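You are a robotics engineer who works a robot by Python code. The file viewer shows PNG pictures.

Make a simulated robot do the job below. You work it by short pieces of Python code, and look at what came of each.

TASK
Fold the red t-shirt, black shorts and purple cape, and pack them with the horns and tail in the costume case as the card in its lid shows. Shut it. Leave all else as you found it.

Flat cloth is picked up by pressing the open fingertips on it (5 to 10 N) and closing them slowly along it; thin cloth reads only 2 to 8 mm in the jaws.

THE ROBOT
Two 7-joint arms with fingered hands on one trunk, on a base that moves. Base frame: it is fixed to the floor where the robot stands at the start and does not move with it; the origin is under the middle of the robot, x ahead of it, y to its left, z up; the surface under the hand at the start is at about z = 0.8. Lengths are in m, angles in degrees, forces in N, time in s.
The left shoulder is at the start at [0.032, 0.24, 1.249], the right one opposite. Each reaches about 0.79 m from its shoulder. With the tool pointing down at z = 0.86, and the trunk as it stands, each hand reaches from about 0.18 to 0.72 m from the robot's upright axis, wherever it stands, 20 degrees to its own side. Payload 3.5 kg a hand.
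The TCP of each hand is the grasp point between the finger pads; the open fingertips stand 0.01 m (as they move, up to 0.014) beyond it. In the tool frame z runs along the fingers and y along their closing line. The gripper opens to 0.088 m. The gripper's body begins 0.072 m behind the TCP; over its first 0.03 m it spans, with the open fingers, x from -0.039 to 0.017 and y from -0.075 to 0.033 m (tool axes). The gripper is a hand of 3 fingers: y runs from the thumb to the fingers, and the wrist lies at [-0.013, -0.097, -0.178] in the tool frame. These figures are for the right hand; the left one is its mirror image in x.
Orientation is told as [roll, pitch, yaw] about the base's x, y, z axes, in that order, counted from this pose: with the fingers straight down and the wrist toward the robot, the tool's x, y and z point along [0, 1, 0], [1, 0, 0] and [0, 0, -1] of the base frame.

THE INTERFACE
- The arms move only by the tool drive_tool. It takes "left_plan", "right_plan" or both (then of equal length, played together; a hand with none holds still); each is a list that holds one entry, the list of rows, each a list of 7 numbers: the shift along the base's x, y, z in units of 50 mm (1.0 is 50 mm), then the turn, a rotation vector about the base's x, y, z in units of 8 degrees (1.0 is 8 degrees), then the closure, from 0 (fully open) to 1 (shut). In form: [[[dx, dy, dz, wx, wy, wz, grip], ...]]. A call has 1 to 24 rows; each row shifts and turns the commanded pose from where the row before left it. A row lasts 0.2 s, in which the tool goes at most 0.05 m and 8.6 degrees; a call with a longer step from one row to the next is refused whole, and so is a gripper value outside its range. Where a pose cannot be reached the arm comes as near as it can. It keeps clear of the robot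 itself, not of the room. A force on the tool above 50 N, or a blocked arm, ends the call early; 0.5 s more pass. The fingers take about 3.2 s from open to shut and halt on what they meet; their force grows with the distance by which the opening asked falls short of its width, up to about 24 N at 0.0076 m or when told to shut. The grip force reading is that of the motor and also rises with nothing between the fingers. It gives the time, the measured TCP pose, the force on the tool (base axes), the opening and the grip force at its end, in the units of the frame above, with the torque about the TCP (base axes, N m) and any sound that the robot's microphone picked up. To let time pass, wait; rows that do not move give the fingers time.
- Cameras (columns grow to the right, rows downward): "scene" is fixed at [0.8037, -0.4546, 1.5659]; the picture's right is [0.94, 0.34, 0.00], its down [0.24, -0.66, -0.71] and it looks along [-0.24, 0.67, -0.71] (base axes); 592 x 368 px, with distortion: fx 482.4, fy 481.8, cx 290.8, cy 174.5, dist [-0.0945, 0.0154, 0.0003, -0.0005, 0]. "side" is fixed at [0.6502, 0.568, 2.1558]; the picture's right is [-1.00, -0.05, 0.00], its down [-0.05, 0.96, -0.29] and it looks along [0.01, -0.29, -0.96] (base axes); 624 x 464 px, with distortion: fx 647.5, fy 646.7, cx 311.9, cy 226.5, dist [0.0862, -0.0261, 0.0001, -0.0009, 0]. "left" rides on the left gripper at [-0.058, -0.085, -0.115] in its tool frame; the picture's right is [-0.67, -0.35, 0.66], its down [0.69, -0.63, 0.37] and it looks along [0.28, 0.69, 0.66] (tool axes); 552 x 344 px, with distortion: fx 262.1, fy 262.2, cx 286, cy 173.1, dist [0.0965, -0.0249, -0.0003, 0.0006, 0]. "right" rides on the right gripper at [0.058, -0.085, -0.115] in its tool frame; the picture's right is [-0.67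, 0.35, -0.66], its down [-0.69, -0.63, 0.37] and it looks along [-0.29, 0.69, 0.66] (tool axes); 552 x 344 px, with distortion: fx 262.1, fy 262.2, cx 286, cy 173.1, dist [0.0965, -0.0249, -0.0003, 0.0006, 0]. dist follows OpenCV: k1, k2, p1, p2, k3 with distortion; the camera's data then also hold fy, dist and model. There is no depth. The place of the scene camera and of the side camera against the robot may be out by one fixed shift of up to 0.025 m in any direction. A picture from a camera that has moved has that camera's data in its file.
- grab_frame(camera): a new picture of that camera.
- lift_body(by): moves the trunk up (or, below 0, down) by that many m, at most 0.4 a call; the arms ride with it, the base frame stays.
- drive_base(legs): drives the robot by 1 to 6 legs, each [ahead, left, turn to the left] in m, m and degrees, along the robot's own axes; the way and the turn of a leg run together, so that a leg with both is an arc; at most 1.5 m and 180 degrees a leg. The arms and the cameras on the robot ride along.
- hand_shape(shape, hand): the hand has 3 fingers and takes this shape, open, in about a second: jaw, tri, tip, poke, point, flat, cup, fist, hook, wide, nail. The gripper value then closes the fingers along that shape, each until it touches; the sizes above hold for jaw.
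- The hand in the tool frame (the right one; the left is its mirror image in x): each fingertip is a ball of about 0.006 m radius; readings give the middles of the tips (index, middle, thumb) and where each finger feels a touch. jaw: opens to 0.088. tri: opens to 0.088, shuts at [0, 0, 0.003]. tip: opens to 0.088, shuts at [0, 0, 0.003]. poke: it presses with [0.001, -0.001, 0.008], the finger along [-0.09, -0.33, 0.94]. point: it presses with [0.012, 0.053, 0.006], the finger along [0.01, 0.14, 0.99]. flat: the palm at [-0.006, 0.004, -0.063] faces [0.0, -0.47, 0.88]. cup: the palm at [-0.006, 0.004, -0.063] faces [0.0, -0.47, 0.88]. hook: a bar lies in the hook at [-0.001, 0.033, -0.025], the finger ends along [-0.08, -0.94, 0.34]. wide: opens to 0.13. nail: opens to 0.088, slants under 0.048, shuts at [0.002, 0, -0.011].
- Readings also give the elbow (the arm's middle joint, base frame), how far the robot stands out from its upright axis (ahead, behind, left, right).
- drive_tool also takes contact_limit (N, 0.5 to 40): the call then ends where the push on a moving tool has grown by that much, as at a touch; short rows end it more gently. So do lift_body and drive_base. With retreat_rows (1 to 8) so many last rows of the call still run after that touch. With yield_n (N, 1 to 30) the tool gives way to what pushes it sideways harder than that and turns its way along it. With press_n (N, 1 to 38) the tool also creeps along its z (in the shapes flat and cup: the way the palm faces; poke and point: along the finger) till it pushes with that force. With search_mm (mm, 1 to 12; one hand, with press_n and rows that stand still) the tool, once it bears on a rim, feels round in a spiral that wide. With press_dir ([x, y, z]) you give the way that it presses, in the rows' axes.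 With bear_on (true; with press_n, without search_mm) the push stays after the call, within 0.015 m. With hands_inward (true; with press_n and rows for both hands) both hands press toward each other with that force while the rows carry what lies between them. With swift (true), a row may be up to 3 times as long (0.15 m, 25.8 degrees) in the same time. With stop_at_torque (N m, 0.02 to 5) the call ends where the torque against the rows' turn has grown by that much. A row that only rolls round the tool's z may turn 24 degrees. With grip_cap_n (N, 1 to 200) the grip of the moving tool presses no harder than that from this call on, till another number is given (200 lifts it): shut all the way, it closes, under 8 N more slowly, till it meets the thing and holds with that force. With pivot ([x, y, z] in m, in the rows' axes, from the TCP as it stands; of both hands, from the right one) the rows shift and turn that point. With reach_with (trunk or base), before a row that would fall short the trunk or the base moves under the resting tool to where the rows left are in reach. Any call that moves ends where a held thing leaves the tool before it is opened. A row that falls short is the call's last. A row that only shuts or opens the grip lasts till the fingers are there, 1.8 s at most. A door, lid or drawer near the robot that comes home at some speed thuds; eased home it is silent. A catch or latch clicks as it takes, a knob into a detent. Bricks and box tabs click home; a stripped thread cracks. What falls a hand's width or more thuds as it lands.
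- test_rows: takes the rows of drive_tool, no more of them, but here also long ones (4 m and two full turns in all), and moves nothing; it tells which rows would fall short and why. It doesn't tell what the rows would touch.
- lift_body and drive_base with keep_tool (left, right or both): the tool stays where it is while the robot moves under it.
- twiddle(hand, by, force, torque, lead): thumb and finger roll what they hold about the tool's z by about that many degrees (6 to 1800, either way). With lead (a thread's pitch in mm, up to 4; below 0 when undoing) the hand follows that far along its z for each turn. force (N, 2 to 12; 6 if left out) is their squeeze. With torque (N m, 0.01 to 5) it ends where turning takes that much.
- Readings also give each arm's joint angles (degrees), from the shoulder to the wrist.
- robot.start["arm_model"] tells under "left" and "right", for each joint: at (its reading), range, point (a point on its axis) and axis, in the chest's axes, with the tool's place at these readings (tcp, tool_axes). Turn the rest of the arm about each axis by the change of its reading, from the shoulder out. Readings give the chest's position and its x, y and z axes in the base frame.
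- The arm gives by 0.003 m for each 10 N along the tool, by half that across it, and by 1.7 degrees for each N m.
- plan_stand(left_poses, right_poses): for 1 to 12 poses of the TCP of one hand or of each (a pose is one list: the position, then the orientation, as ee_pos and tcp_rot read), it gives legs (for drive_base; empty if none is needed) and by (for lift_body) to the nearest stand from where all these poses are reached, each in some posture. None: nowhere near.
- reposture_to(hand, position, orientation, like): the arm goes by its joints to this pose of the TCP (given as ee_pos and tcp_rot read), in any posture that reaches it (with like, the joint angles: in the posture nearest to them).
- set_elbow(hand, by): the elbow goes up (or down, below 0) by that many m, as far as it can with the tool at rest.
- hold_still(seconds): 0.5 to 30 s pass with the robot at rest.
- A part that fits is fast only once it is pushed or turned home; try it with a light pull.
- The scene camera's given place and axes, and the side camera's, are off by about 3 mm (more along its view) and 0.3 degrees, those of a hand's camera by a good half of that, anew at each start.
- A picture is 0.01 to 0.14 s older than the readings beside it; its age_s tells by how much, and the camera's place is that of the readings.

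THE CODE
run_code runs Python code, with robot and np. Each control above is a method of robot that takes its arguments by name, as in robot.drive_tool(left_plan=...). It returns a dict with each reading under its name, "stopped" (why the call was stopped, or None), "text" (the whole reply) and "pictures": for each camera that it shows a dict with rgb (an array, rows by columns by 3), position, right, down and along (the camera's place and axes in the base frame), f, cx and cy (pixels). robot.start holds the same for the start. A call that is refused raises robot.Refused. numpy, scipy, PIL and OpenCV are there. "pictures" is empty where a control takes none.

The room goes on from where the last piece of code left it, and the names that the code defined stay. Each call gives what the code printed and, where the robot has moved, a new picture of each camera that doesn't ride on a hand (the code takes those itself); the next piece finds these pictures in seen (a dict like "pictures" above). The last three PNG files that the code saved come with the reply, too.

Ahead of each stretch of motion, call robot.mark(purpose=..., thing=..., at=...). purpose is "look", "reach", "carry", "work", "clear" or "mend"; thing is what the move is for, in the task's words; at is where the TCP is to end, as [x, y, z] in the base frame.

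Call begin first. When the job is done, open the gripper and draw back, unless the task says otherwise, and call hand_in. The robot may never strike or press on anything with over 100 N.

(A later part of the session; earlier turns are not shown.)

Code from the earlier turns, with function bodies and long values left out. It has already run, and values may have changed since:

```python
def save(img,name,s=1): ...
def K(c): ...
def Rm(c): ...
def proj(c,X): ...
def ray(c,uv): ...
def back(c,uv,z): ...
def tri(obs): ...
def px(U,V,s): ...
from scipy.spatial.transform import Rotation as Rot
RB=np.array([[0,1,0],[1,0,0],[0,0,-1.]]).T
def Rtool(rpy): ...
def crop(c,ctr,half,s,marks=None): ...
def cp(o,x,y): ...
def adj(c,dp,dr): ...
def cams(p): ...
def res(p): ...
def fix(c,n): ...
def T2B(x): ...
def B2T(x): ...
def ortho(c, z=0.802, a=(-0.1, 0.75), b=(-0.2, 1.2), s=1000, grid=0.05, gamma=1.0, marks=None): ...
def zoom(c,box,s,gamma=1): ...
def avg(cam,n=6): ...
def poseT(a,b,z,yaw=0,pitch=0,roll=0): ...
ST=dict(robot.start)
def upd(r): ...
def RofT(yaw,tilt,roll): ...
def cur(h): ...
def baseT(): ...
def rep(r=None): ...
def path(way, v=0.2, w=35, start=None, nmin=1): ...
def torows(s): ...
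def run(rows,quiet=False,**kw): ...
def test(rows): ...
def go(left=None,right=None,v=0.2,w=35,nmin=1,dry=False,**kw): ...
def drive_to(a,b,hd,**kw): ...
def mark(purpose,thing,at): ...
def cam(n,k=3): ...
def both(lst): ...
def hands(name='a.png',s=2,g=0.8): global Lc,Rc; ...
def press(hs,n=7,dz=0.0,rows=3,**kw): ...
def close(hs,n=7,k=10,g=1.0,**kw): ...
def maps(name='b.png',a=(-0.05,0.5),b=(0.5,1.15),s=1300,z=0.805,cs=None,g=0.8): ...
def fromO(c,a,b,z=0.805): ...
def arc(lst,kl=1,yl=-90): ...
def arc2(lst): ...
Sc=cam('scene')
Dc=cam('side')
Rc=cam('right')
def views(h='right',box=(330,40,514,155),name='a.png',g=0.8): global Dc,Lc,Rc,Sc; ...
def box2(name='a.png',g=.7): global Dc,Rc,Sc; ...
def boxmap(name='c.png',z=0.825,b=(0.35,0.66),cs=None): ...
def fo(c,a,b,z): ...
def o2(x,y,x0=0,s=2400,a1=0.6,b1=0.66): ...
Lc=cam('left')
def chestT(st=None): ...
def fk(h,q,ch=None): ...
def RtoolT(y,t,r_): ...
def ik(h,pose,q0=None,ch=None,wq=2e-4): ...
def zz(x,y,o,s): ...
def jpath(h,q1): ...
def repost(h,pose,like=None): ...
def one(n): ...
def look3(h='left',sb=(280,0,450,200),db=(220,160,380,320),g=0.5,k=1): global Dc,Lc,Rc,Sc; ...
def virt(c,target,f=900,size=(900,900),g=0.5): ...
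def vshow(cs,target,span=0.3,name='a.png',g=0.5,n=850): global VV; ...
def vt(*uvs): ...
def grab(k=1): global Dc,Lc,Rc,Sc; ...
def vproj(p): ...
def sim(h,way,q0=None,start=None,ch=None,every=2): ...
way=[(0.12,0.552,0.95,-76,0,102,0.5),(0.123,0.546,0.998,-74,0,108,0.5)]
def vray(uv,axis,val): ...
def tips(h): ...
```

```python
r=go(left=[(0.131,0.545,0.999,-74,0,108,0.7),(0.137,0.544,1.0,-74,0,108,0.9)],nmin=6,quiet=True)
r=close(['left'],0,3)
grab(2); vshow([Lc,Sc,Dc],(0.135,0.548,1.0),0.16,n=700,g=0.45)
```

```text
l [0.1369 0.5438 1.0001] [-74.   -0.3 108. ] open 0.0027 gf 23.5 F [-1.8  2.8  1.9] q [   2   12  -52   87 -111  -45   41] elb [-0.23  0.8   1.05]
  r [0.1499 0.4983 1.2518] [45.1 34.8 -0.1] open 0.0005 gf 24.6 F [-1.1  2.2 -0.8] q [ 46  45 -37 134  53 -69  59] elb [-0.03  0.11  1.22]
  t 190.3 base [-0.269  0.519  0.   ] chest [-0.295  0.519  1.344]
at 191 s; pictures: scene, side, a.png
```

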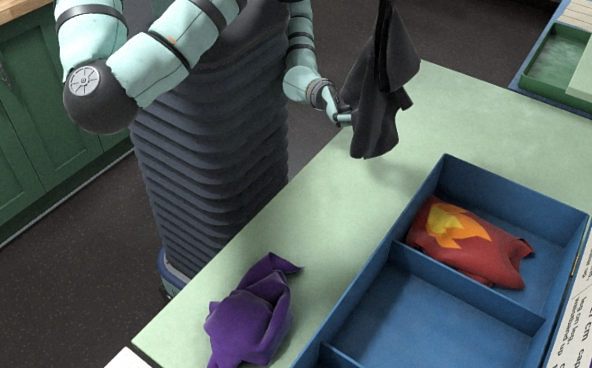

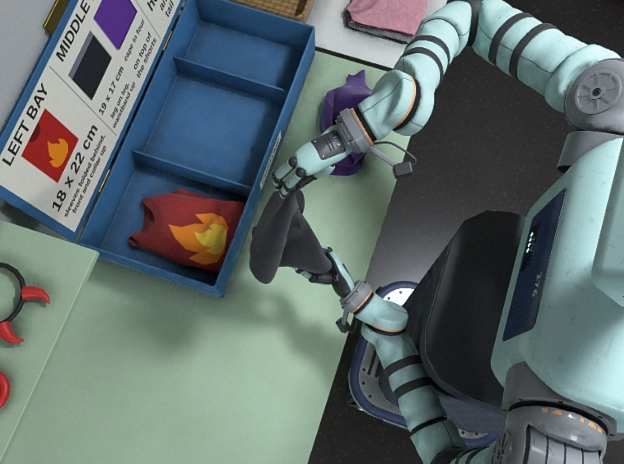

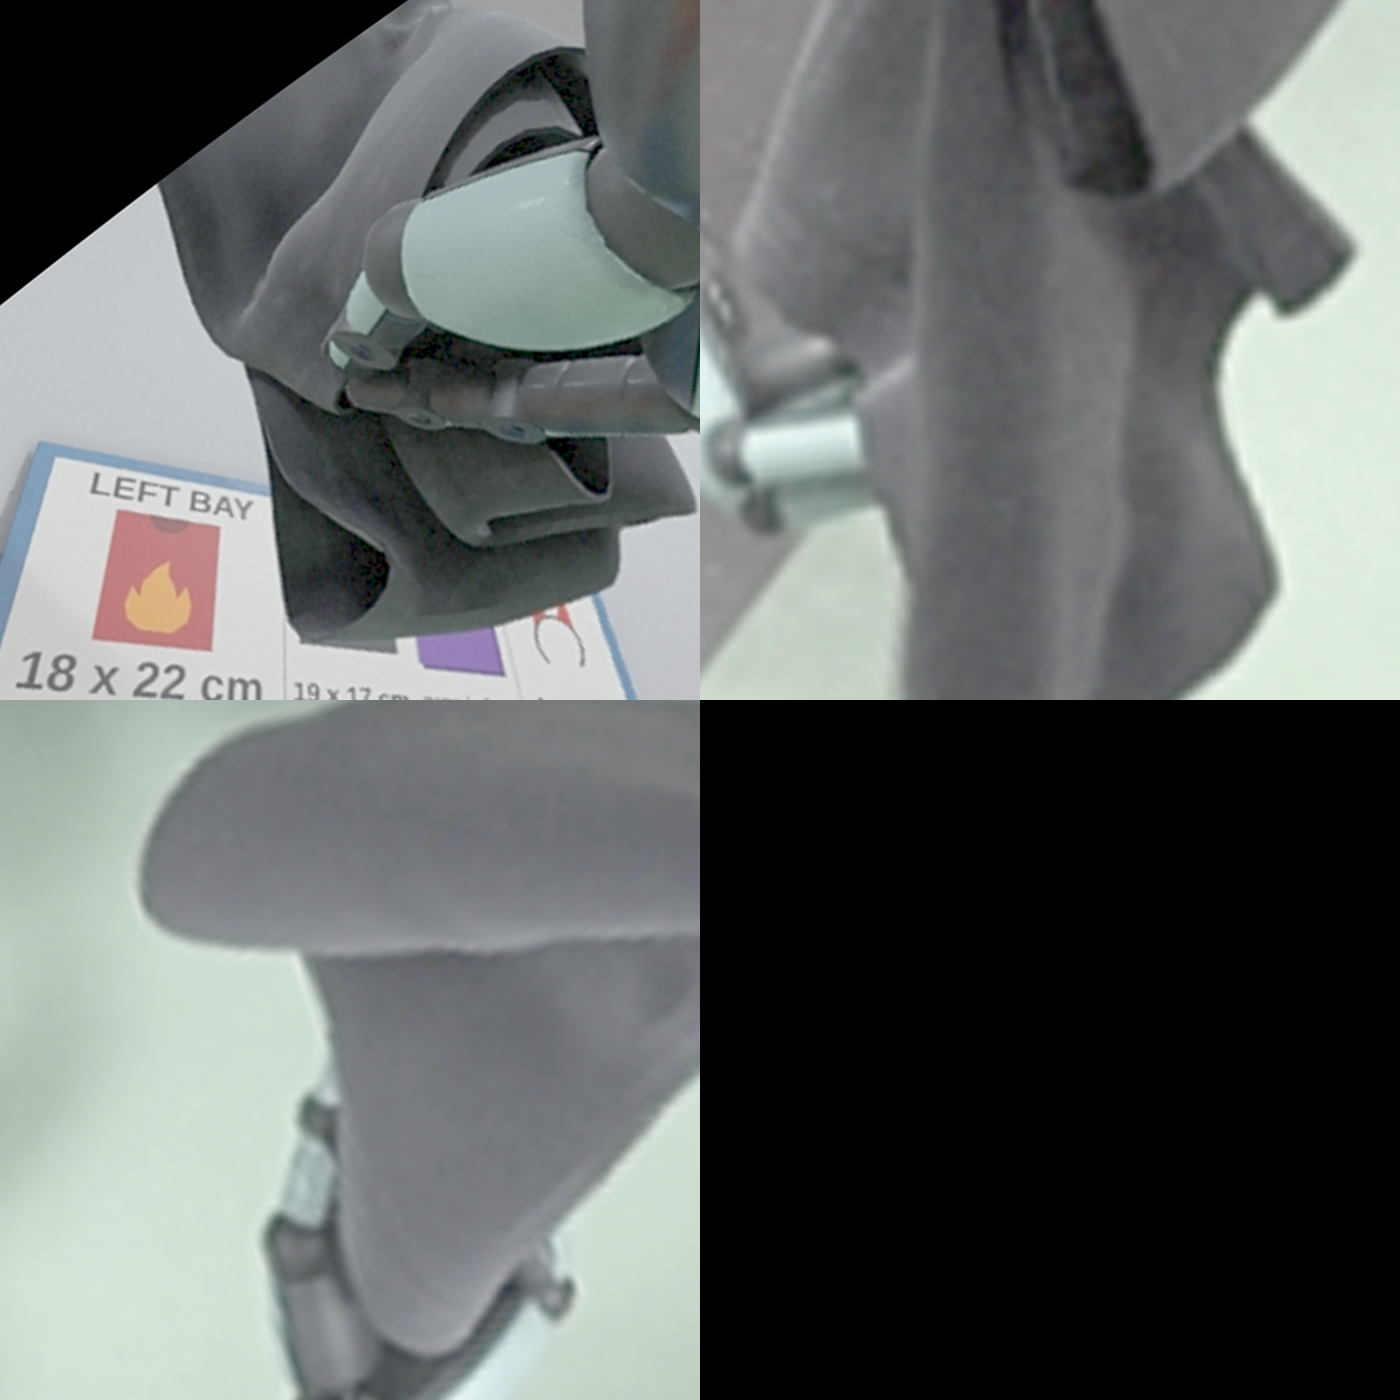

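```python
from scipy.spatial.transform import Slerp
def eul(R,ref):
    e=Rot.from_matrix(R@RB.T).as_euler('ZYX',degrees=True);c=[np.array([e[0],-e[1],e[2]]),np.array([e[0]+180,-(180-e[1]),e[2]+180])]
    c=[x+360*np.round((np.array(ref)-x)/360) for x in c]
    return min(c,key=lambda x:np.abs(x-ref).sum())
def axes(z,y,ref=(0,0,0)):
    z=np.array(z,float);z/=np.linalg.norm(z);y=np.array(y,float);y-=z*(y@z);y/=np.linalg.norm(y)
    return eul(np.c_[np.cross(y,z),y,z],np.array(ref,float))
def slerp(e0,e1,ts):
    S=Slerp([0,1],Rot.from_matrix([RtoolT(*e0),RtoolT(*e1)]));o=[];ref=np.array(e0,float)
    for t in ts: ref=eul(S(t).as_matrix(),ref);o.append(ref)
    return o
e0=cur('left')[3:6]; e1=axes((1,-0.3,-0.45),(-0.3,0.0,-1),(-180,-60,0)); print(e1,RtoolT(*e1).round(2))
E=slerp(e0,e1,[.25,.5,.75,1]);print(E)
wl=[(0.125,0.60,1.02,*E[0],1),(0.115,0.64,1.08,*E[1],1),(0.115,0.645,1.16,*E[2],1),(0.12,0.63,1.24,*E[3],1)]
sim('left',wl)
wr=[(0.152,0.49,1.24,45,35,0,1),(0.155,0.48,1.21,45,35,0,1),(0.16,0.48,1.17,45,35,0,1),(0.165,0.49,1.12,45,35,0,1)]
go(left=wl,right=wr,dry=True)
```

```text
[-184.7835  -66.2258   10.93  ] [[-0.25 -0.4   0.88]
 [-0.96  0.03 -0.26]
 [ 0.08 -0.92 -0.4 ]]
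[array([-82.1417, -23.5013, 104.3637]), array([-94.9342, -45.7154,  95.0193]), array([-124.3561,  -64.0369,   68.5565]), array([-184.7835,  -66.2258,   10.93  ])]
[  0.14   0.55   1.   -74.82  -3.45 107.83] [   1.   14.  -51.   90. -110.  -41.   37.] 0.0 0.0 [-0.24  0.81  1.05]
[  0.13   0.58   1.01 -78.99 -15.88 106.02] [  -6.   19.  -43.  103. -105.  -18.   12.] 0.0001 0.1 [-0.27  0.84  1.05]
[  0.12   0.61   1.03 -84.18 -28.07 103.16] [ -19.    8.  -24.  115. -136.   21.    6.] 0.0001 0.1 [-0.33  0.79  1.05]
[  0.12   0.63   1.06 -90.65 -40.12  98.37] [ -18.    8.  -18.  128. -159.   47.   10.] 0.0001 0.0 [-0.33  0.79  1.05]
[   0.12    0.64    1.1  -100.59  -51.6    90.29] [ -10.   20.  -16.  135. -162.   65.   13.] 0.0082 5.4 [-0.29  0.86  1.06]
[   0.12    0.64    1.14 -116.8   -62.27   75.51] [  27.   60.  -40.  142. -162.   72.   56.] 0.0102 5.8 [-0.12  1.    1.21]
[   0.12    0.64    1.19 -140.26  -65.18   53.67] [  38.   52.  -36.  142. -162.  101.   42.] 0.0098 2.0 [-0.07  0.97  1.22]
[   0.12    0.63    1.23 -174.85  -66.18   20.5 ] [  56.   51.  -40.  140. -159.  121.   33.] 0.0 0.0 [-0.01  0.94  1.28]
[   0.12    0.63    1.24 -184.78  -66.23   10.93] [  62.   51.  -42.  139. -158.  124.   31.] 0.0 0.0 [0.   0.93 1.3 ]
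TEST n=16 k=1 ['left hand would fall short: row 12, 13, 14, 15, 16 (row 12: joint 4 at its end (1 is at the shoulder); short by 0.019 m and 4.0 degrees; another posture of the arm reaches the last pose; with reach_with the robot looks for a place from which the rows are in reach)']
at 191 s; pictures: scene, side
```

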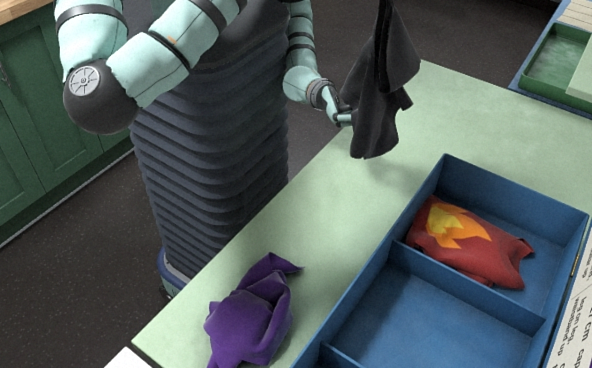

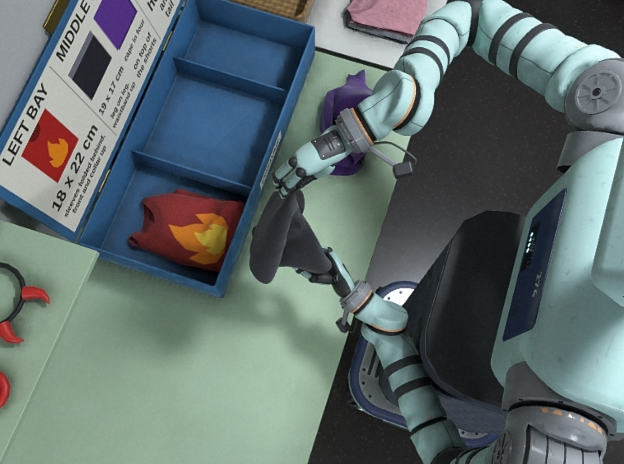

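```python
for zz,yy in [((1,-0.3,-0.2),(-0.2,0.0,-1)),((1,-0.2,0.0),(0,-0.5,-1)),((1,-0.2,-0.3),(-0.3,-0.6,-1))]:
    e1=axes(zz,yy,(-180,-60,0)); E=slerp(e0,e1,[.25,.5,.75,1]);print(np.round(E))
    wl=[(0.14,0.60,1.02,*E[0],1),(0.16,0.64,1.08,*E[1],1),(0.19,0.645,1.16,*E[2],1),(0.22,0.62,1.23,*E[3],1)]
    sim('left',wl,every=3)
    go(left=wl,right=wr,dry=True)
```

```text
[[ -79.  -23.  108.]
 [ -86.  -45.  104.]
 [-102.  -67.   91.]
 [-180.  -79.   16.]]
[  0.14   0.55   1.   -74.63  -3.55 107.99] [   1.   14.  -51.   89. -110.  -41.   37.] 0.0 0.0 [-0.23  0.81  1.05]
[  0.14   0.6    1.02 -79.19 -22.95 107.57] [ -12.   13.  -31.  106. -116.    0.    2.] 0.0002 0.2 [-0.3   0.81  1.05]
[  0.16   0.64   1.07 -84.92 -42.27 104.91] [ -12.    6.  -16.  122. -159.   44.    7.] 0.0001 0.0 [-0.3   0.78  1.05]
[  0.18   0.64   1.14 -95.87 -61.8   96.63] [  14.   42.  -26.  129. -162.   63.   34.] 0.0105 7.3 [-0.16  0.95  1.13]
[   0.21    0.64    1.2  -137.11  -74.74   58.24] [  63.   61.  -63.  130. -158.   76.   58.] 0.0 0.0 [-0.03  0.97  1.32]
[   0.22    0.62    1.23 -180.    -78.69   16.39] [  75.   58.  -67.  125. -154.   86.   49.] 0.0 0.0 [0.   0.94 1.36]
TEST n=15 k=1 ['every row is in reach']
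[[ -78.  -17.  107.]
 [ -82.  -33.  105.]
 [ -89.  -49.  101.]
 [-101.  -64.   90.]]
[  0.14   0.56   1.   -74.68  -3.56 107.95] [   1.   15.  -51.   90. -110.  -41.   37.] 0.0 0.0 [-0.24  0.81  1.05]
[  0.15   0.62   1.04 -79.33 -23.06 106.69] [ -14.   10.  -25.  111. -125.   10.    6.] 0.0003 0.2 [-0.31  0.8   1.05]
[  0.18   0.64   1.13 -85.63 -42.37 103.  ] [  -6.    2.   -9.  127. -162.   60.    4.] 0.0037 2.6 [-0.26  0.77  1.04]
[  0.21   0.63   1.22 -98.26 -60.9   92.71] [  53.   60.  -53.  130. -162.   66.   71.] 0.0049 3.4 [-0.04  0.98  1.28]
[   0.22    0.62    1.23 -101.31  -63.88   90.  ] [  66.   62.  -65.  129. -162.   66.   78.] 0.0024 1.7 [-0.02  0.97  1.33]
TEST n=11 k=1 ['every row is in reach']
[[ -81.  -16.  103.]
 [ -90.  -31.   95.]
 [-103.  -44.   82.]
 [-125.  -54.   61.]]
[  0.14   0.56   1.   -75.03  -3.23 107.25] [   1.   15.  -51.   90. -110.  -40.   37.] 0.0 0.0 [-0.24  0.81  1.05]
[  0.14   0.61   1.03 -82.79 -20.24 100.97] [ -15.    8.  -23.  111. -130.   16.   11.] 0.0002 0.2 [-0.31  0.79  1.05]
[  0.17   0.64   1.11 -93.99 -36.1   90.96] [  -3.   13.  -13.  127. -162.   61.   24.] 0.0027 1.9 [-0.25  0.82  1.05]
[   0.2     0.64    1.19 -112.11  -49.02   73.88] [  38.   50.  -35.  129. -157.   77.   61.] 0.0 0.0 [-0.07  0.96  1.21]
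[   0.22    0.62    1.23 -125.06  -53.86   61.41] [  53.   50.  -39.  122. -150.   89.   55.] 0.0 0.0 [-0.02  0.94  1.26]
TEST n=12 k=1 ['every row is in reach']
at 191 s; pictures: scene, side
```

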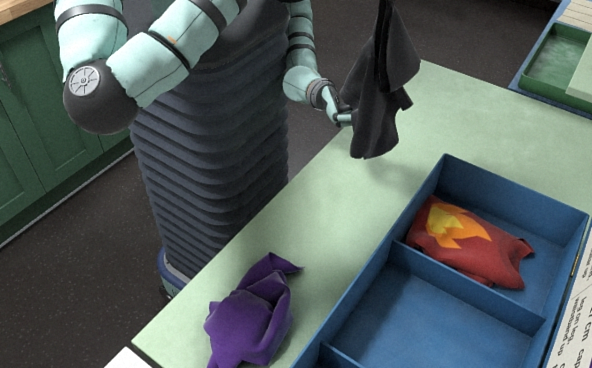

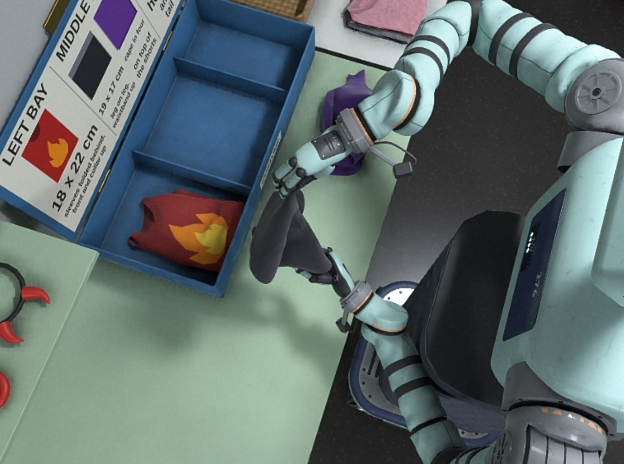

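```python
mark('carry','black shorts',(0.22,0.82,1.24))
r=drive_to(-0.269,0.72,0)
db=cur('left')[1]-0.544;print(db)
e0=cur('left')[3:6];e1=axes((1,-0.2,-0.3),(-0.3,-0.6,-1),(-180,-60,0)); E=slerp(e0,e1,[.25,.5,.75,1])
wl=[(0.14,0.60+db,1.02,*E[0],1),(0.16,0.64+db,1.08,*E[1],1),(0.19,0.645+db,1.16,*E[2],1),(0.22,0.62+db,1.24,*E[3],1)]
wr=[(0.16,0.49+db,1.24,45,35,0,1),(0.18,0.485+db,1.20,45,35,0,1),(0.2,0.49+db,1.14,45,35,0,1),(0.22,0.50+db,1.08,45,35,0,1)]
if go(left=wl,right=wr,dry=True): r=go(left=wl,right=wr,v=0.14,w=25)
grab(1); vshow([Lc,Sc,Dc,Rc],(0.2,0.78,1.05),0.5,n=700,g=0.5)
```

```text
l [0.1366 0.7419 1.0002] [-74.   -0.5 108. ] open 0.0016 gf 24.0 F [-0.4  3.9  1.9] q [   2   12  -52   87 -111  -45   41] elb [-0.23  1.    1.05]
  r [0.1498 0.6951 1.2515] [45.  34.9  0.1] open 0.0005 gf 24.1 F [-0.5  1.4  0.2] q [ 46  45 -37 134  53 -69  59] elb [-0.03  0.31  1.22]
  t 193.0 base [-0.273  0.721  0.1  ] chest [-0.295  0.715  1.344]
0.19787094038116704
TEST n=12 k=1 ['every row is in reach']
  l [0.2198 0.8224 1.2394] [-124.9  -53.5   61.6] open 0.0 gf 24.5 F [-0.4 -0.3 -0.1] q [ 82  65 -74 124  79 -60 -67] elb [-0.02  1.16  1.4 ]
  r [0.2198 0.7042 1.0808] [45.1 34.8 -0.1] open 0.0005 gf 24.4 F [-1.6  1.   0.7] q [ 33  36 -46 107  33 -35  34] elb [-0.07  0.34  1.15]
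  t 197.8 base [-0.273  0.721  0.1  ] chest [-0.294  0.722  1.344]
at 199 s; pictures: scene, side, a.png
```

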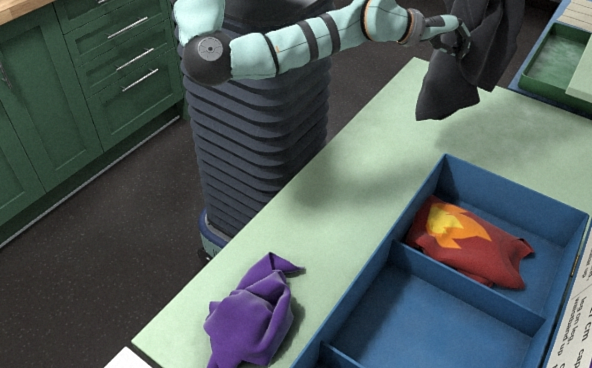

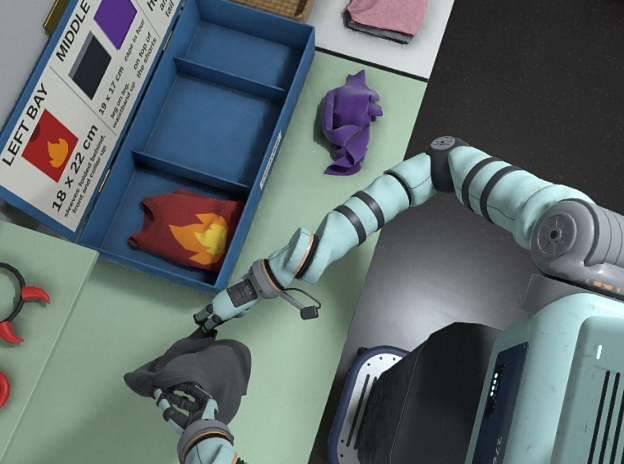

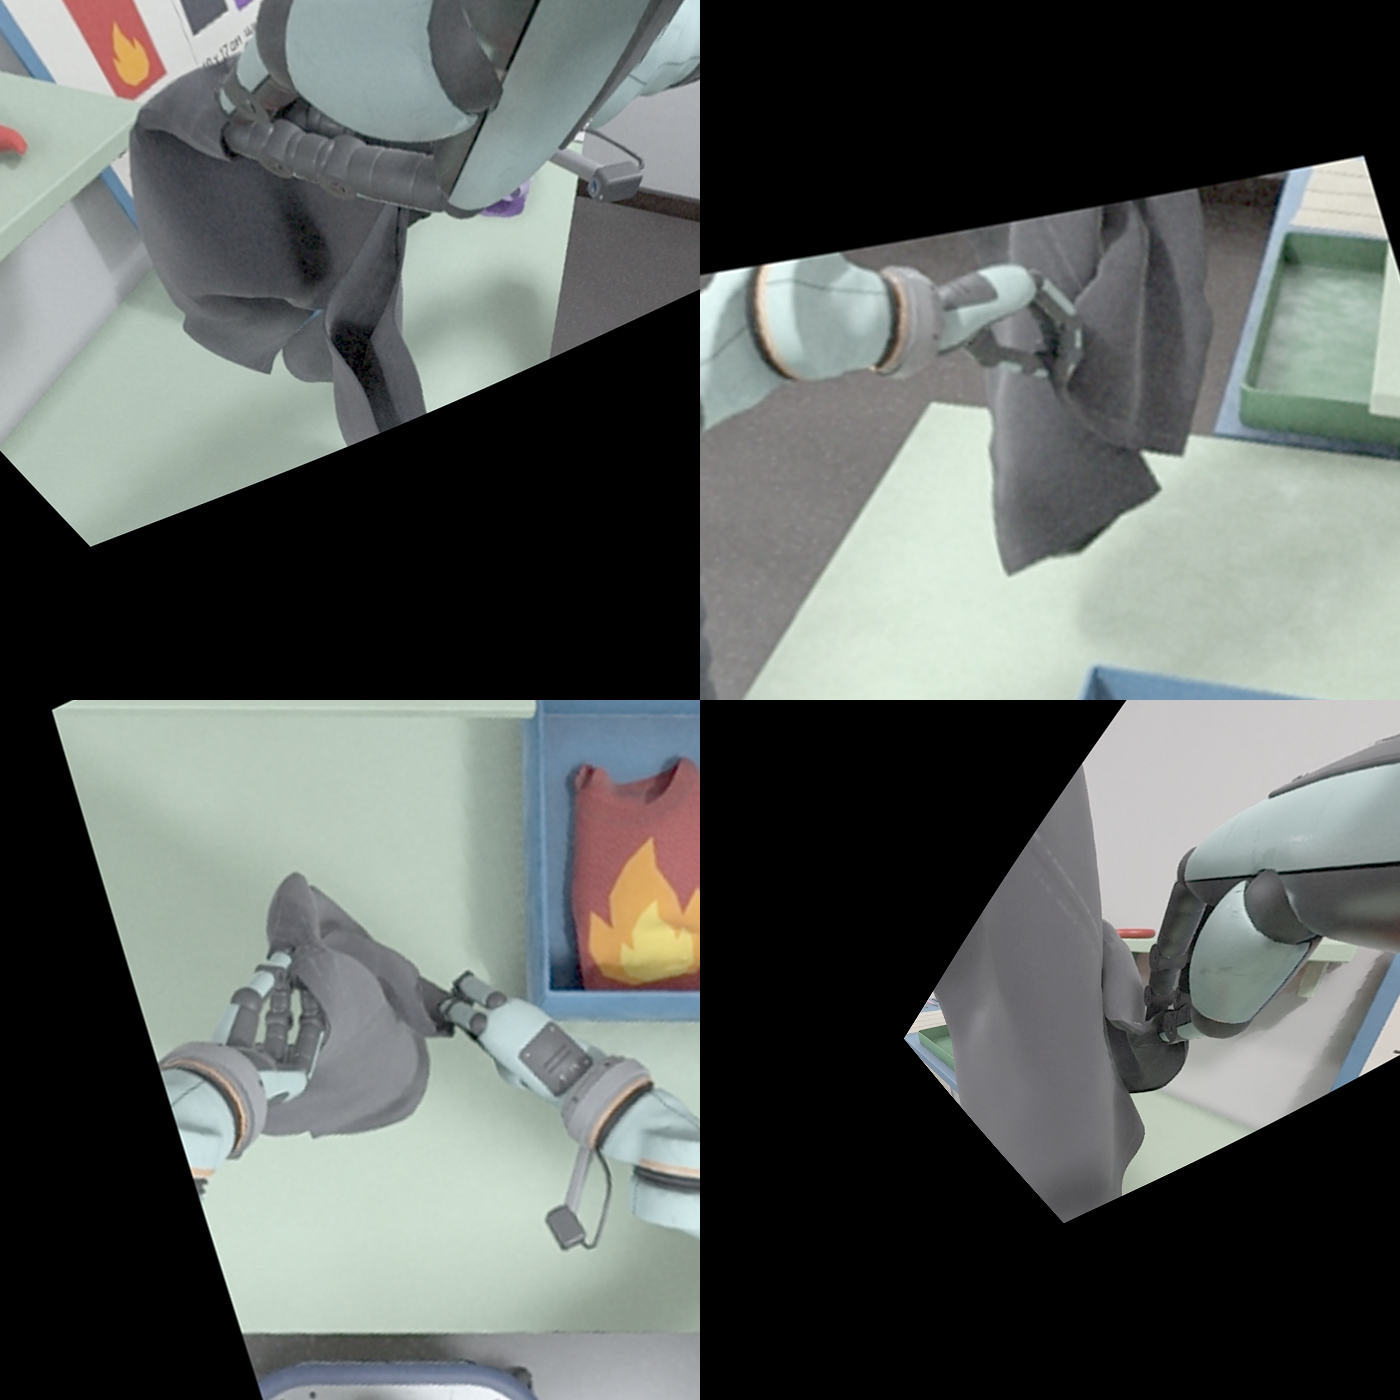

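```python
grab(3); vshow([Lc,Dc],tuple(cur('left')[:3]),0.12,name='b.png',n=700,g=0.45); hands('a.png',2,0.5); print(ST['left_fingertips'])
```

```text
[[-0.0063, 0.0048, 0.0042], [0.0088, 0.0042, 0.0036], [0.0007, -0.002, 0.0002]]
at 203 s; pictures: b.png, a.png
```

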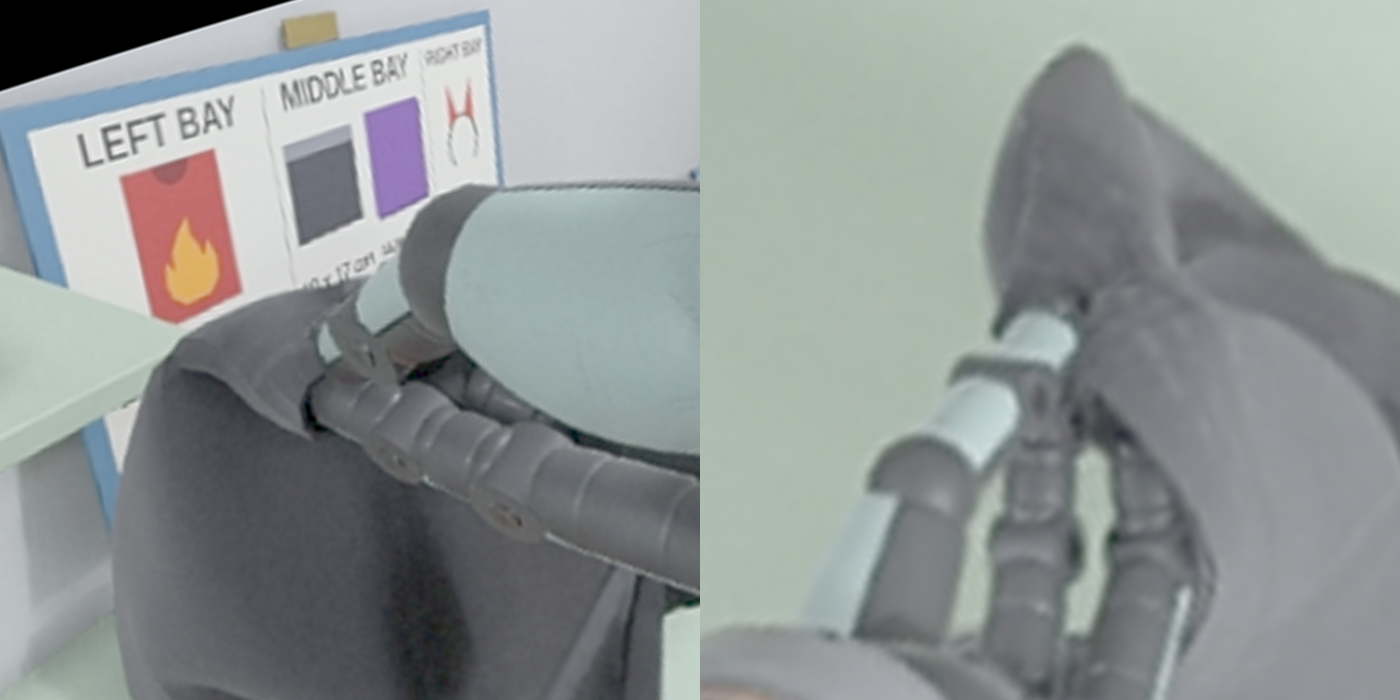

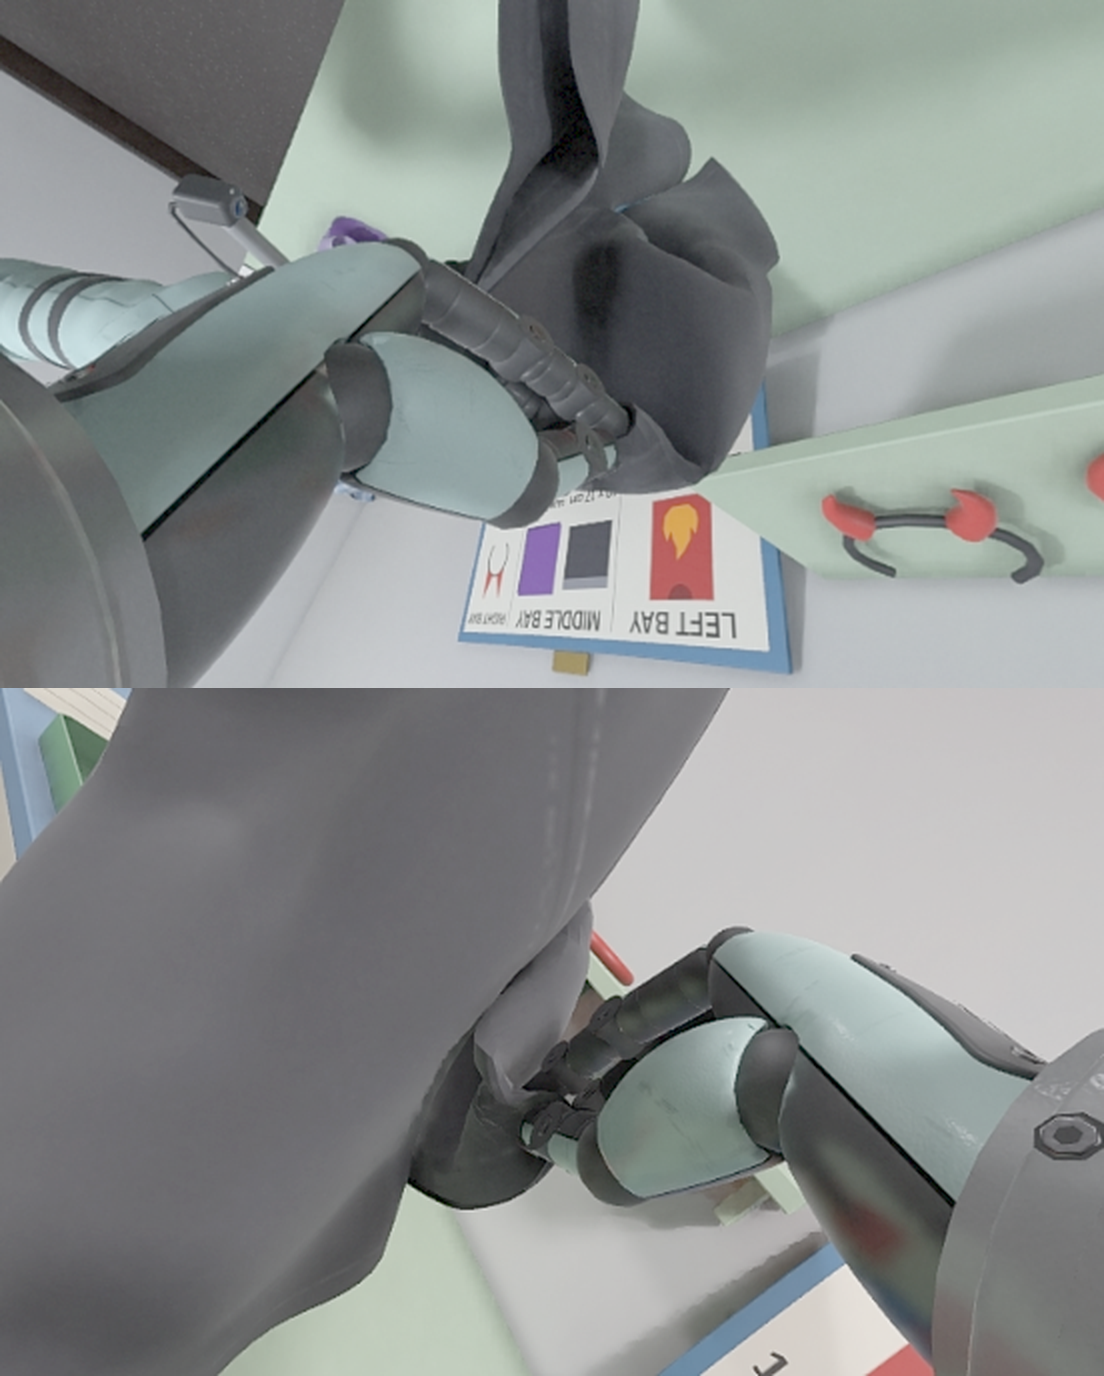

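```python
mark('reach','black shorts (other waist corner)',(0.08,0.68,1.06))
r=go(right=[(0.22,0.704,1.08,45,35,0,0.75)],nmin=4,quiet=True)
wr=[(0.19,0.66,1.085,48,35,0,0.6),(0.11,0.63,1.08,60,35,0,0.5),(0.09,0.65,1.06,70,35,0,0.5)]
if go(right=wr,dry=True): r=go(right=wr,v=0.15)
grab(2); vshow([Lc,Sc,Dc,Rc],(0.17,0.82,1.03),0.45,n=700,g=0.5)
```

```text
TEST n=6 k=1 ['every row is in reach']
  l [0.22   0.8222 1.2393] [-124.9  -53.5   61.6] open 0.0 gf 24.0 F [-0.7 -0.2  1.4] q [ 82  65 -74 124  79 -60 -67] elb [-0.02  1.16  1.4 ]
  r [0.0901 0.6494 1.0602] [69.9 35.6 -0.1] open 0.0429 gf 0.0 F [-0.5  1.8  0.1] q [ 45  66 -78 120  41   5  16] elb [-0.08  0.24  1.27]
  t 206.1 base [-0.273  0.721  0.1  ] chest [-0.294  0.722  1.344]
at 208 s; pictures: scene, side, a.png
```

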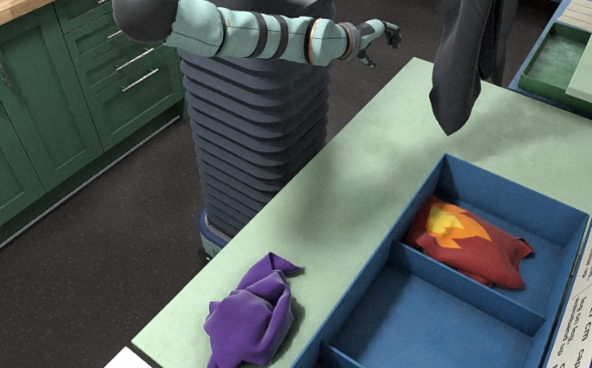

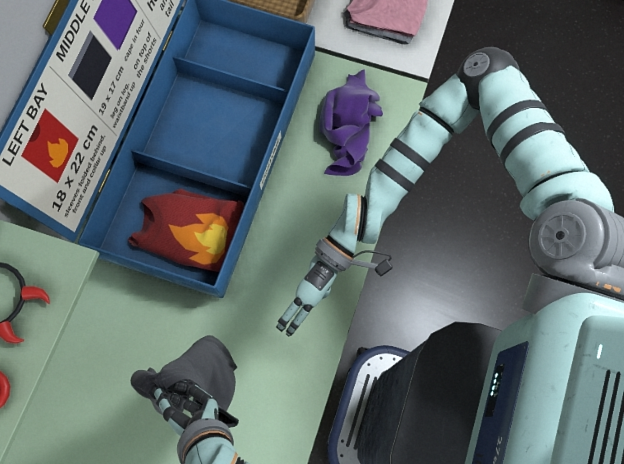

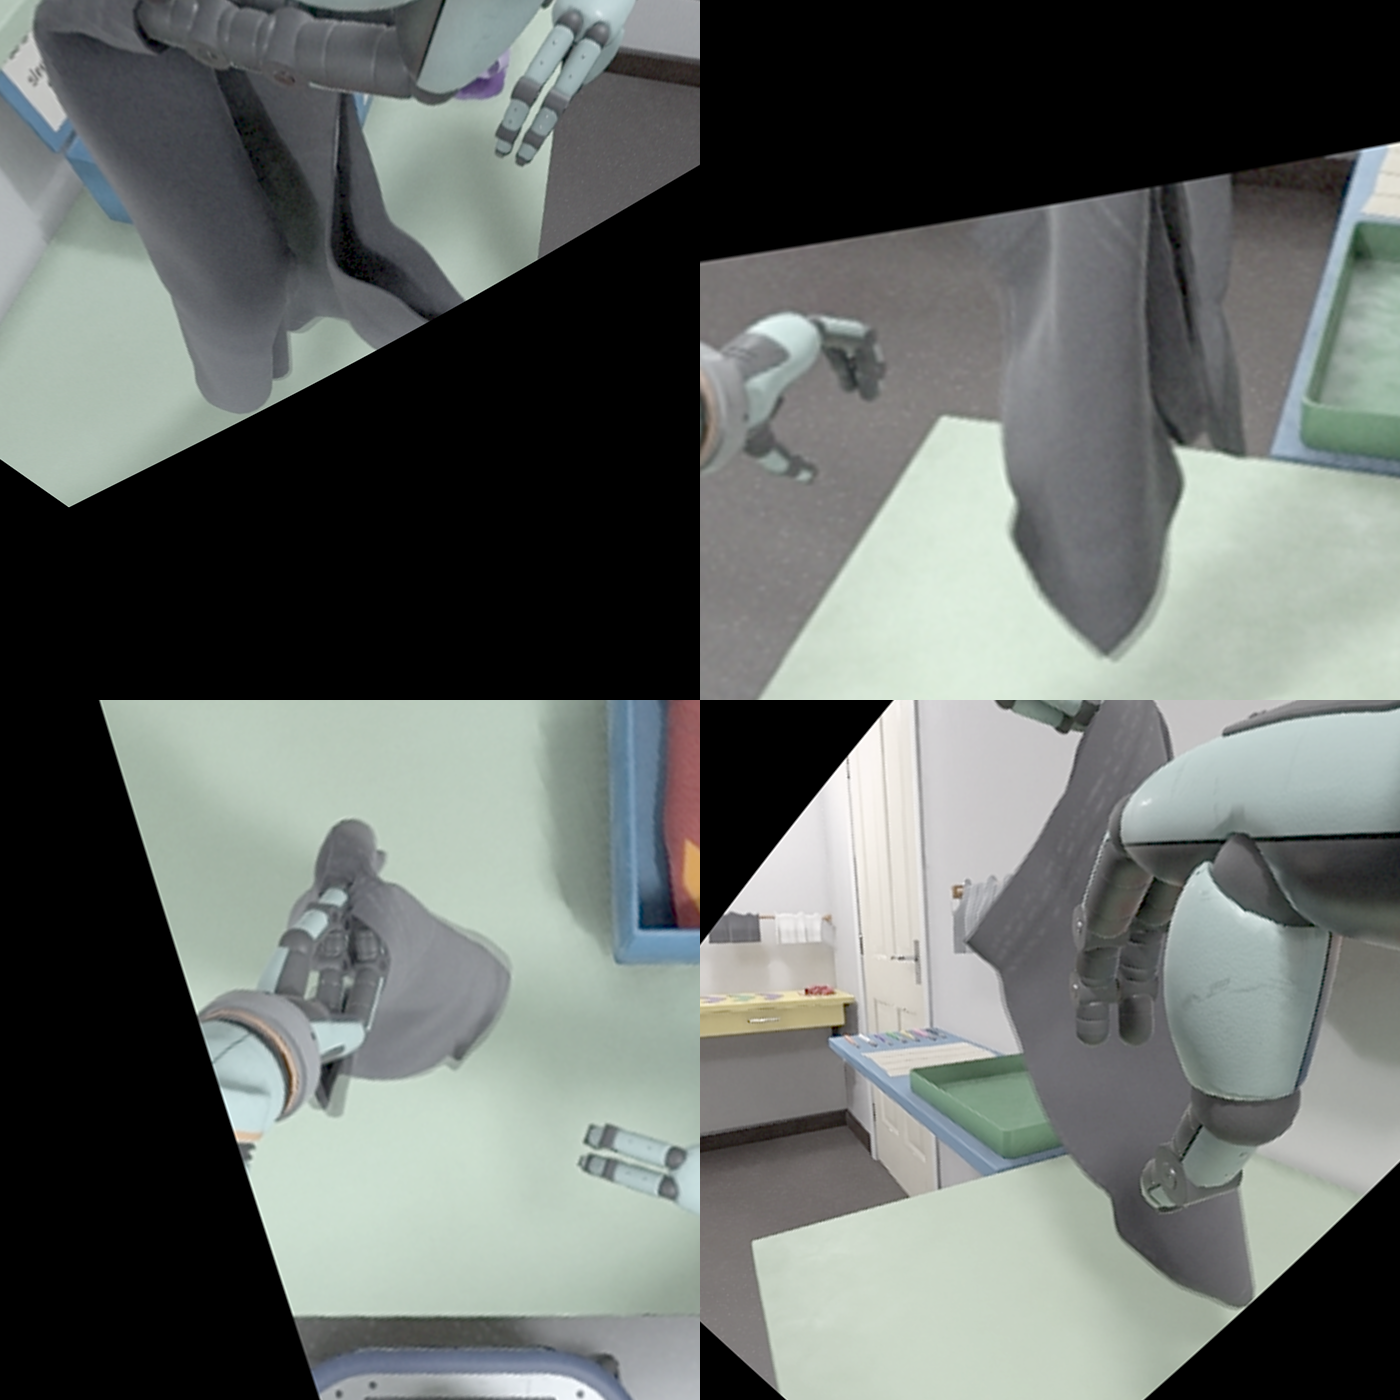

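```python
grab(1); vshow([Lc,Sc,Dc,Rc],(0.15,0.82,1.08),0.3,n=700,g=0.5)
```

```text
at 209 s; pictures: a.png
```

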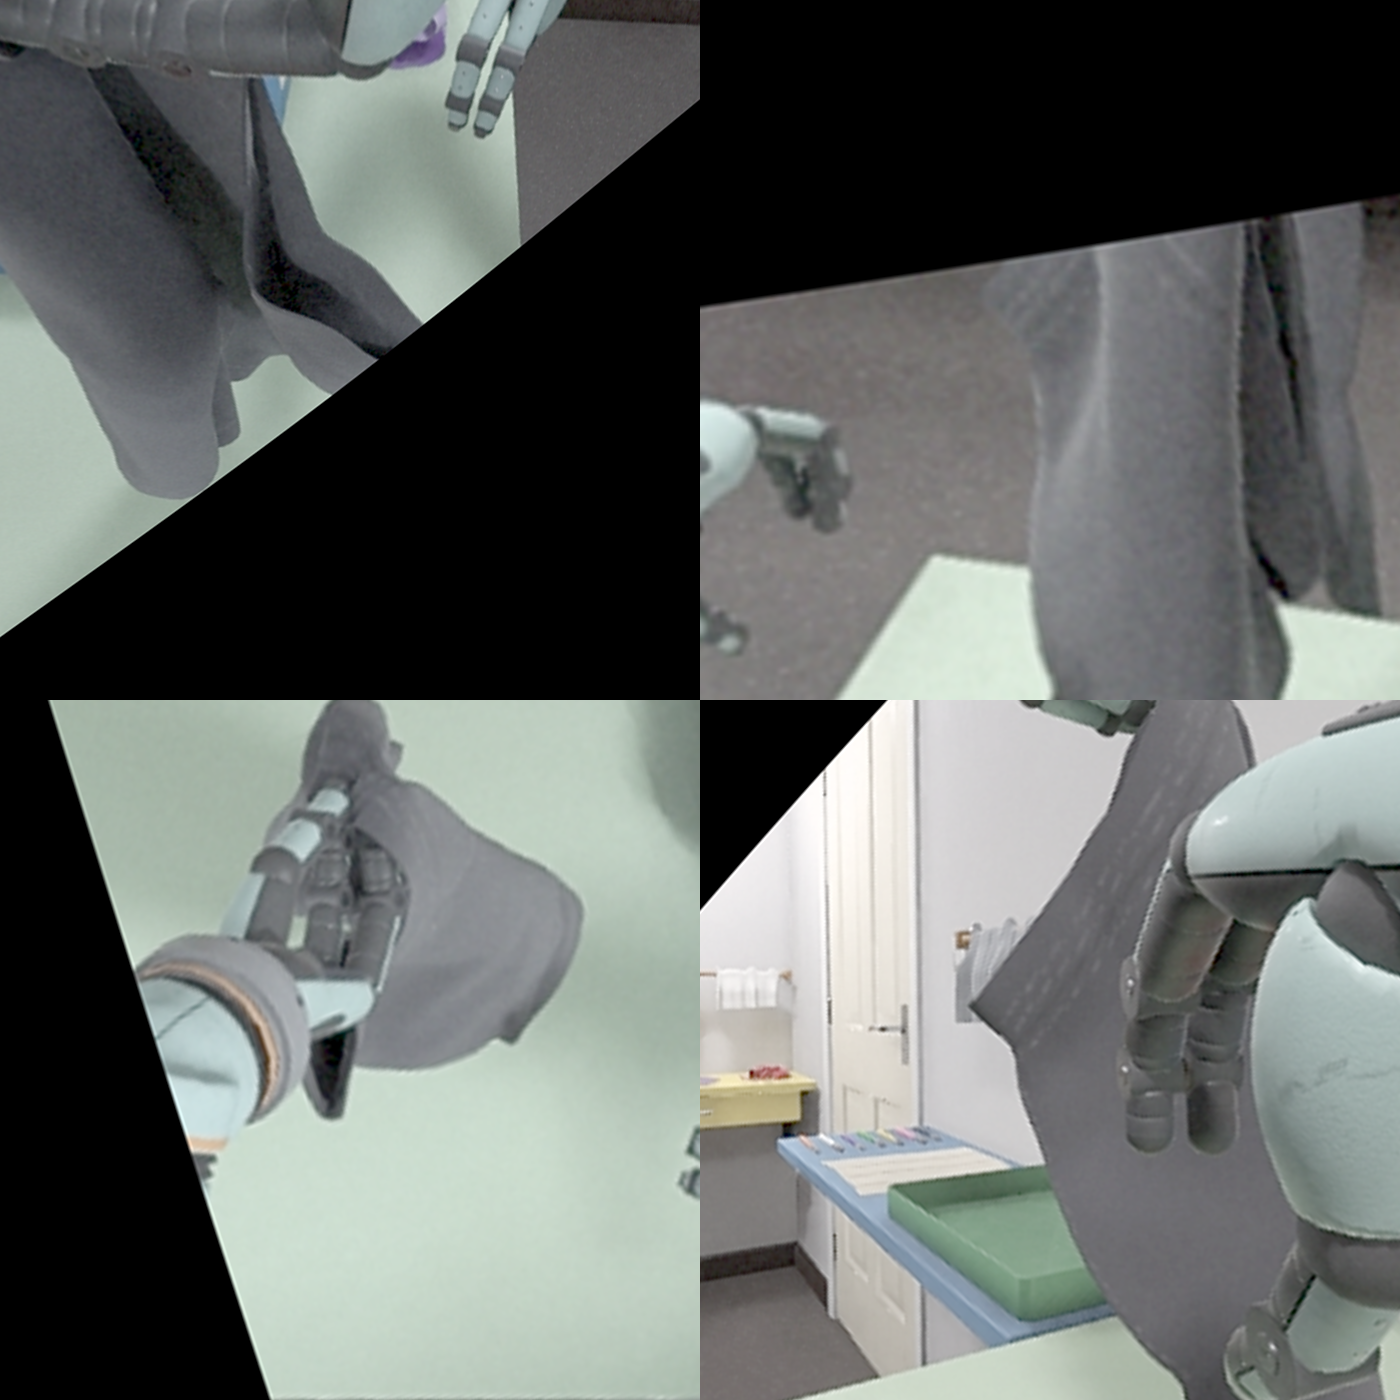

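```python
c2=vt((972,1005),(333,1117),(983,290))
p2=vt((1013,1047),(1030,350))
print(vray((1070,890),1,0.825),vray((1120,780),1,0.81))
import time
for i in range(4):
    c=cam('right',1); V=virt(c,(0.15,0.82,1.08),VV[3]['f'],(700,700),0.5)
    g=V['rgb'].astype(float).mean(2)[280:330,230:330]; ys,xs=np.nonzero(g<125); print(xs.min()+230+700, ys[xs.argmin()]+280+700)
for e in [(-90,0,70),(90,0,-70),(90,0,-50),(60,0,-60),(75,10,-65)]:
    print(e,RtoolT(*e).round(2).T.tolist(),ik('right',np.array([*c2,*e]),[35,20,-20,105,40,-95,55]),ik('right',np.array([*c2,*e]),ST['right_joint angles']))
```

```text
[0.118  0.8273 1.1002] [[np.float64(2.2), np.float64(-1.9)], [np.float64(-1.5), np.float64(2.6)], [np.float64(0.4), np.float64(1.8)]]
[0.1378 0.8272 1.0785] [[np.float64(4.0), np.float64(6.5)], [np.float64(-2.5), np.float64(-7.1)]]
[0.163  0.825  1.1492] [0.1786 0.81   1.1946]
968 1004
968 1004
968 1004
968 1004
(-90, 0, 70) [[0.34, 0.0, 0.94], [0.0, -1.0, 0.0], [0.94, 0.0, -0.34]] (array([   3.,  -21.,  -56.,   94.,  -48., -104.,  170.]), np.float64(0.0352), np.float64(17.5), array([-0.23,  0.61,  1.07])) (array([ 33., -21., -65.,  73.,  51., 162., -89.]), np.float64(0.0077), np.float64(3.2), array([-0.12,  0.63,  1.12]))
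(90, 0, -70) [[-0.34, 0.0, -0.94], [0.0, 1.0, 0.0], [0.94, -0.0, -0.34]] (array([ 50.,  19., -80., 115.,   3., -78.,  21.]), np.float64(0.0), np.float64(0.0), array([-0.01,  0.45,  1.16])) (array([ 42.,  17., -74., 115.,   1., -75.,  10.]), np.float64(0.0), np.float64(0.0), array([-0.04,  0.45,  1.13]))
(90, 0, -50) [[-0.64, 0.0, -0.77], [0.0, 1.0, 0.0], [0.77, -0.0, -0.64]] (array([ 48.,  17., -66., 116.,  31., -80.,  12.]), np.float64(0.0), np.float64(0.0), array([-0.01,  0.45,  1.16])) (array([ 61.,  22., -77., 116.,  31., -77.,  28.]), np.float64(0.0), np.float64(0.0), array([0.03, 0.45, 1.22]))
(60, 0, -60) [[-0.43, 0.25, -0.87], [0.5, 0.87, 0.0], [0.75, -0.43, -0.5]] (array([  45.,   -0.,  -72.,  103.,   16., -116.,   41.]), np.float64(0.0), np.float64(0.0), array([-0.04,  0.54,  1.13])) (array([  32.,   -6.,  -64.,  103.,   -0., -106.,   22.]), np.float64(0.0), np.float64(0.0), array([-0.1 ,  0.55,  1.09]))
(75, 10, -65) [[-0.37, 0.26, -0.89], [0.25, 0.95, 0.17], [0.89, -0.16, -0.42]] (array([ 46.,  12., -79., 112.,   0., -93.,  38.]), np.float64(0.0), np.float64(0.0), array([-0.02,  0.48,  1.14])) (array([ 32.,   7., -69., 111.,  -9., -82.,  19.]), np.float64(0.0), np.float64(0.0), array([-0.08,  0.48,  1.09]))
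at 209 s; pictures: none, as the robot has not moved
```

```python
mark('reach','black shorts (other waist corner)',(0.141,0.827,1.10))
wr=[(0.075,0.73,1.09,82,17,-40,0.5),(0.07,0.81,1.115,90,0,-70,0.5),(0.10,0.826,1.112,90,0,-70,0.5),(0.141,0.826,1.10,90,0,-70,0.5)]
sim('right',wr,every=3)
if go(right=wr,v=[0.2,0.2,0.1,0.07],dry=True): r=go(right=wr,v=[0.2,0.2,0.1,0.07])
grab(1); vshow([Lc,Sc,Dc,Rc],(0.14,0.827,1.10),0.2,n=700,g=0.5)
```

```text
[ 0.09  0.66  1.06 70.95 34.21 -3.38] [ 41.  64. -72. 122.  41.  -3.  16.] 0.0001 0.0 [-0.09  0.24  1.25]
[  0.08   0.69   1.08  76.86  25.65 -22.45] [ 31.  52. -59. 132.  28. -39.  25.] 0.0 0.0 [-0.1   0.27  1.18]
[  0.07   0.73   1.09  82.13  16.76 -40.46] [ 33.  38. -64. 135.  19. -65.  24.] 0.0 0.0 [-0.08  0.33  1.14]
[  0.07   0.77   1.11  87.74   5.09 -61.32] [ 36.  25. -73. 131.   7. -82.  16.] 0.0 0.0 [-0.06  0.4   1.12]
[  0.09   0.82   1.11  90.     0.   -70.  ] [ 42.  17. -76. 121.   3. -83.  13.] 0.0 0.0 [-0.04  0.45  1.13]
[  0.14   0.83   1.1   90.     0.   -70.  ] [ 47.  19. -75. 112.   2. -72.  14.] 0.0 0.0 [-0.02  0.44  1.15]
TEST n=18 k=1 ['every row is in reach']
  l [0.2196 0.8232 1.2395] [-124.8  -53.5   61.7] open 0.0 gf 23.7 F [ 0.1  0.  -0.4] q [ 82  65 -74 124  79 -60 -67] elb [-0.02  1.16  1.4 ]
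  r [0.1402 0.827  1.0997] [ 89.5  -0.2 -69.7] open 0.0429 gf 0.2 F [-1.1  2.   2.6] q [ 46  18 -74 113   3 -73  12] elb [-0.02  0.44  1.15]
  t 213.4 base [-0.273  0.721  0.1  ] chest [-0.294  0.723  1.343]
at 214 s; pictures: scene, side, a.png
```

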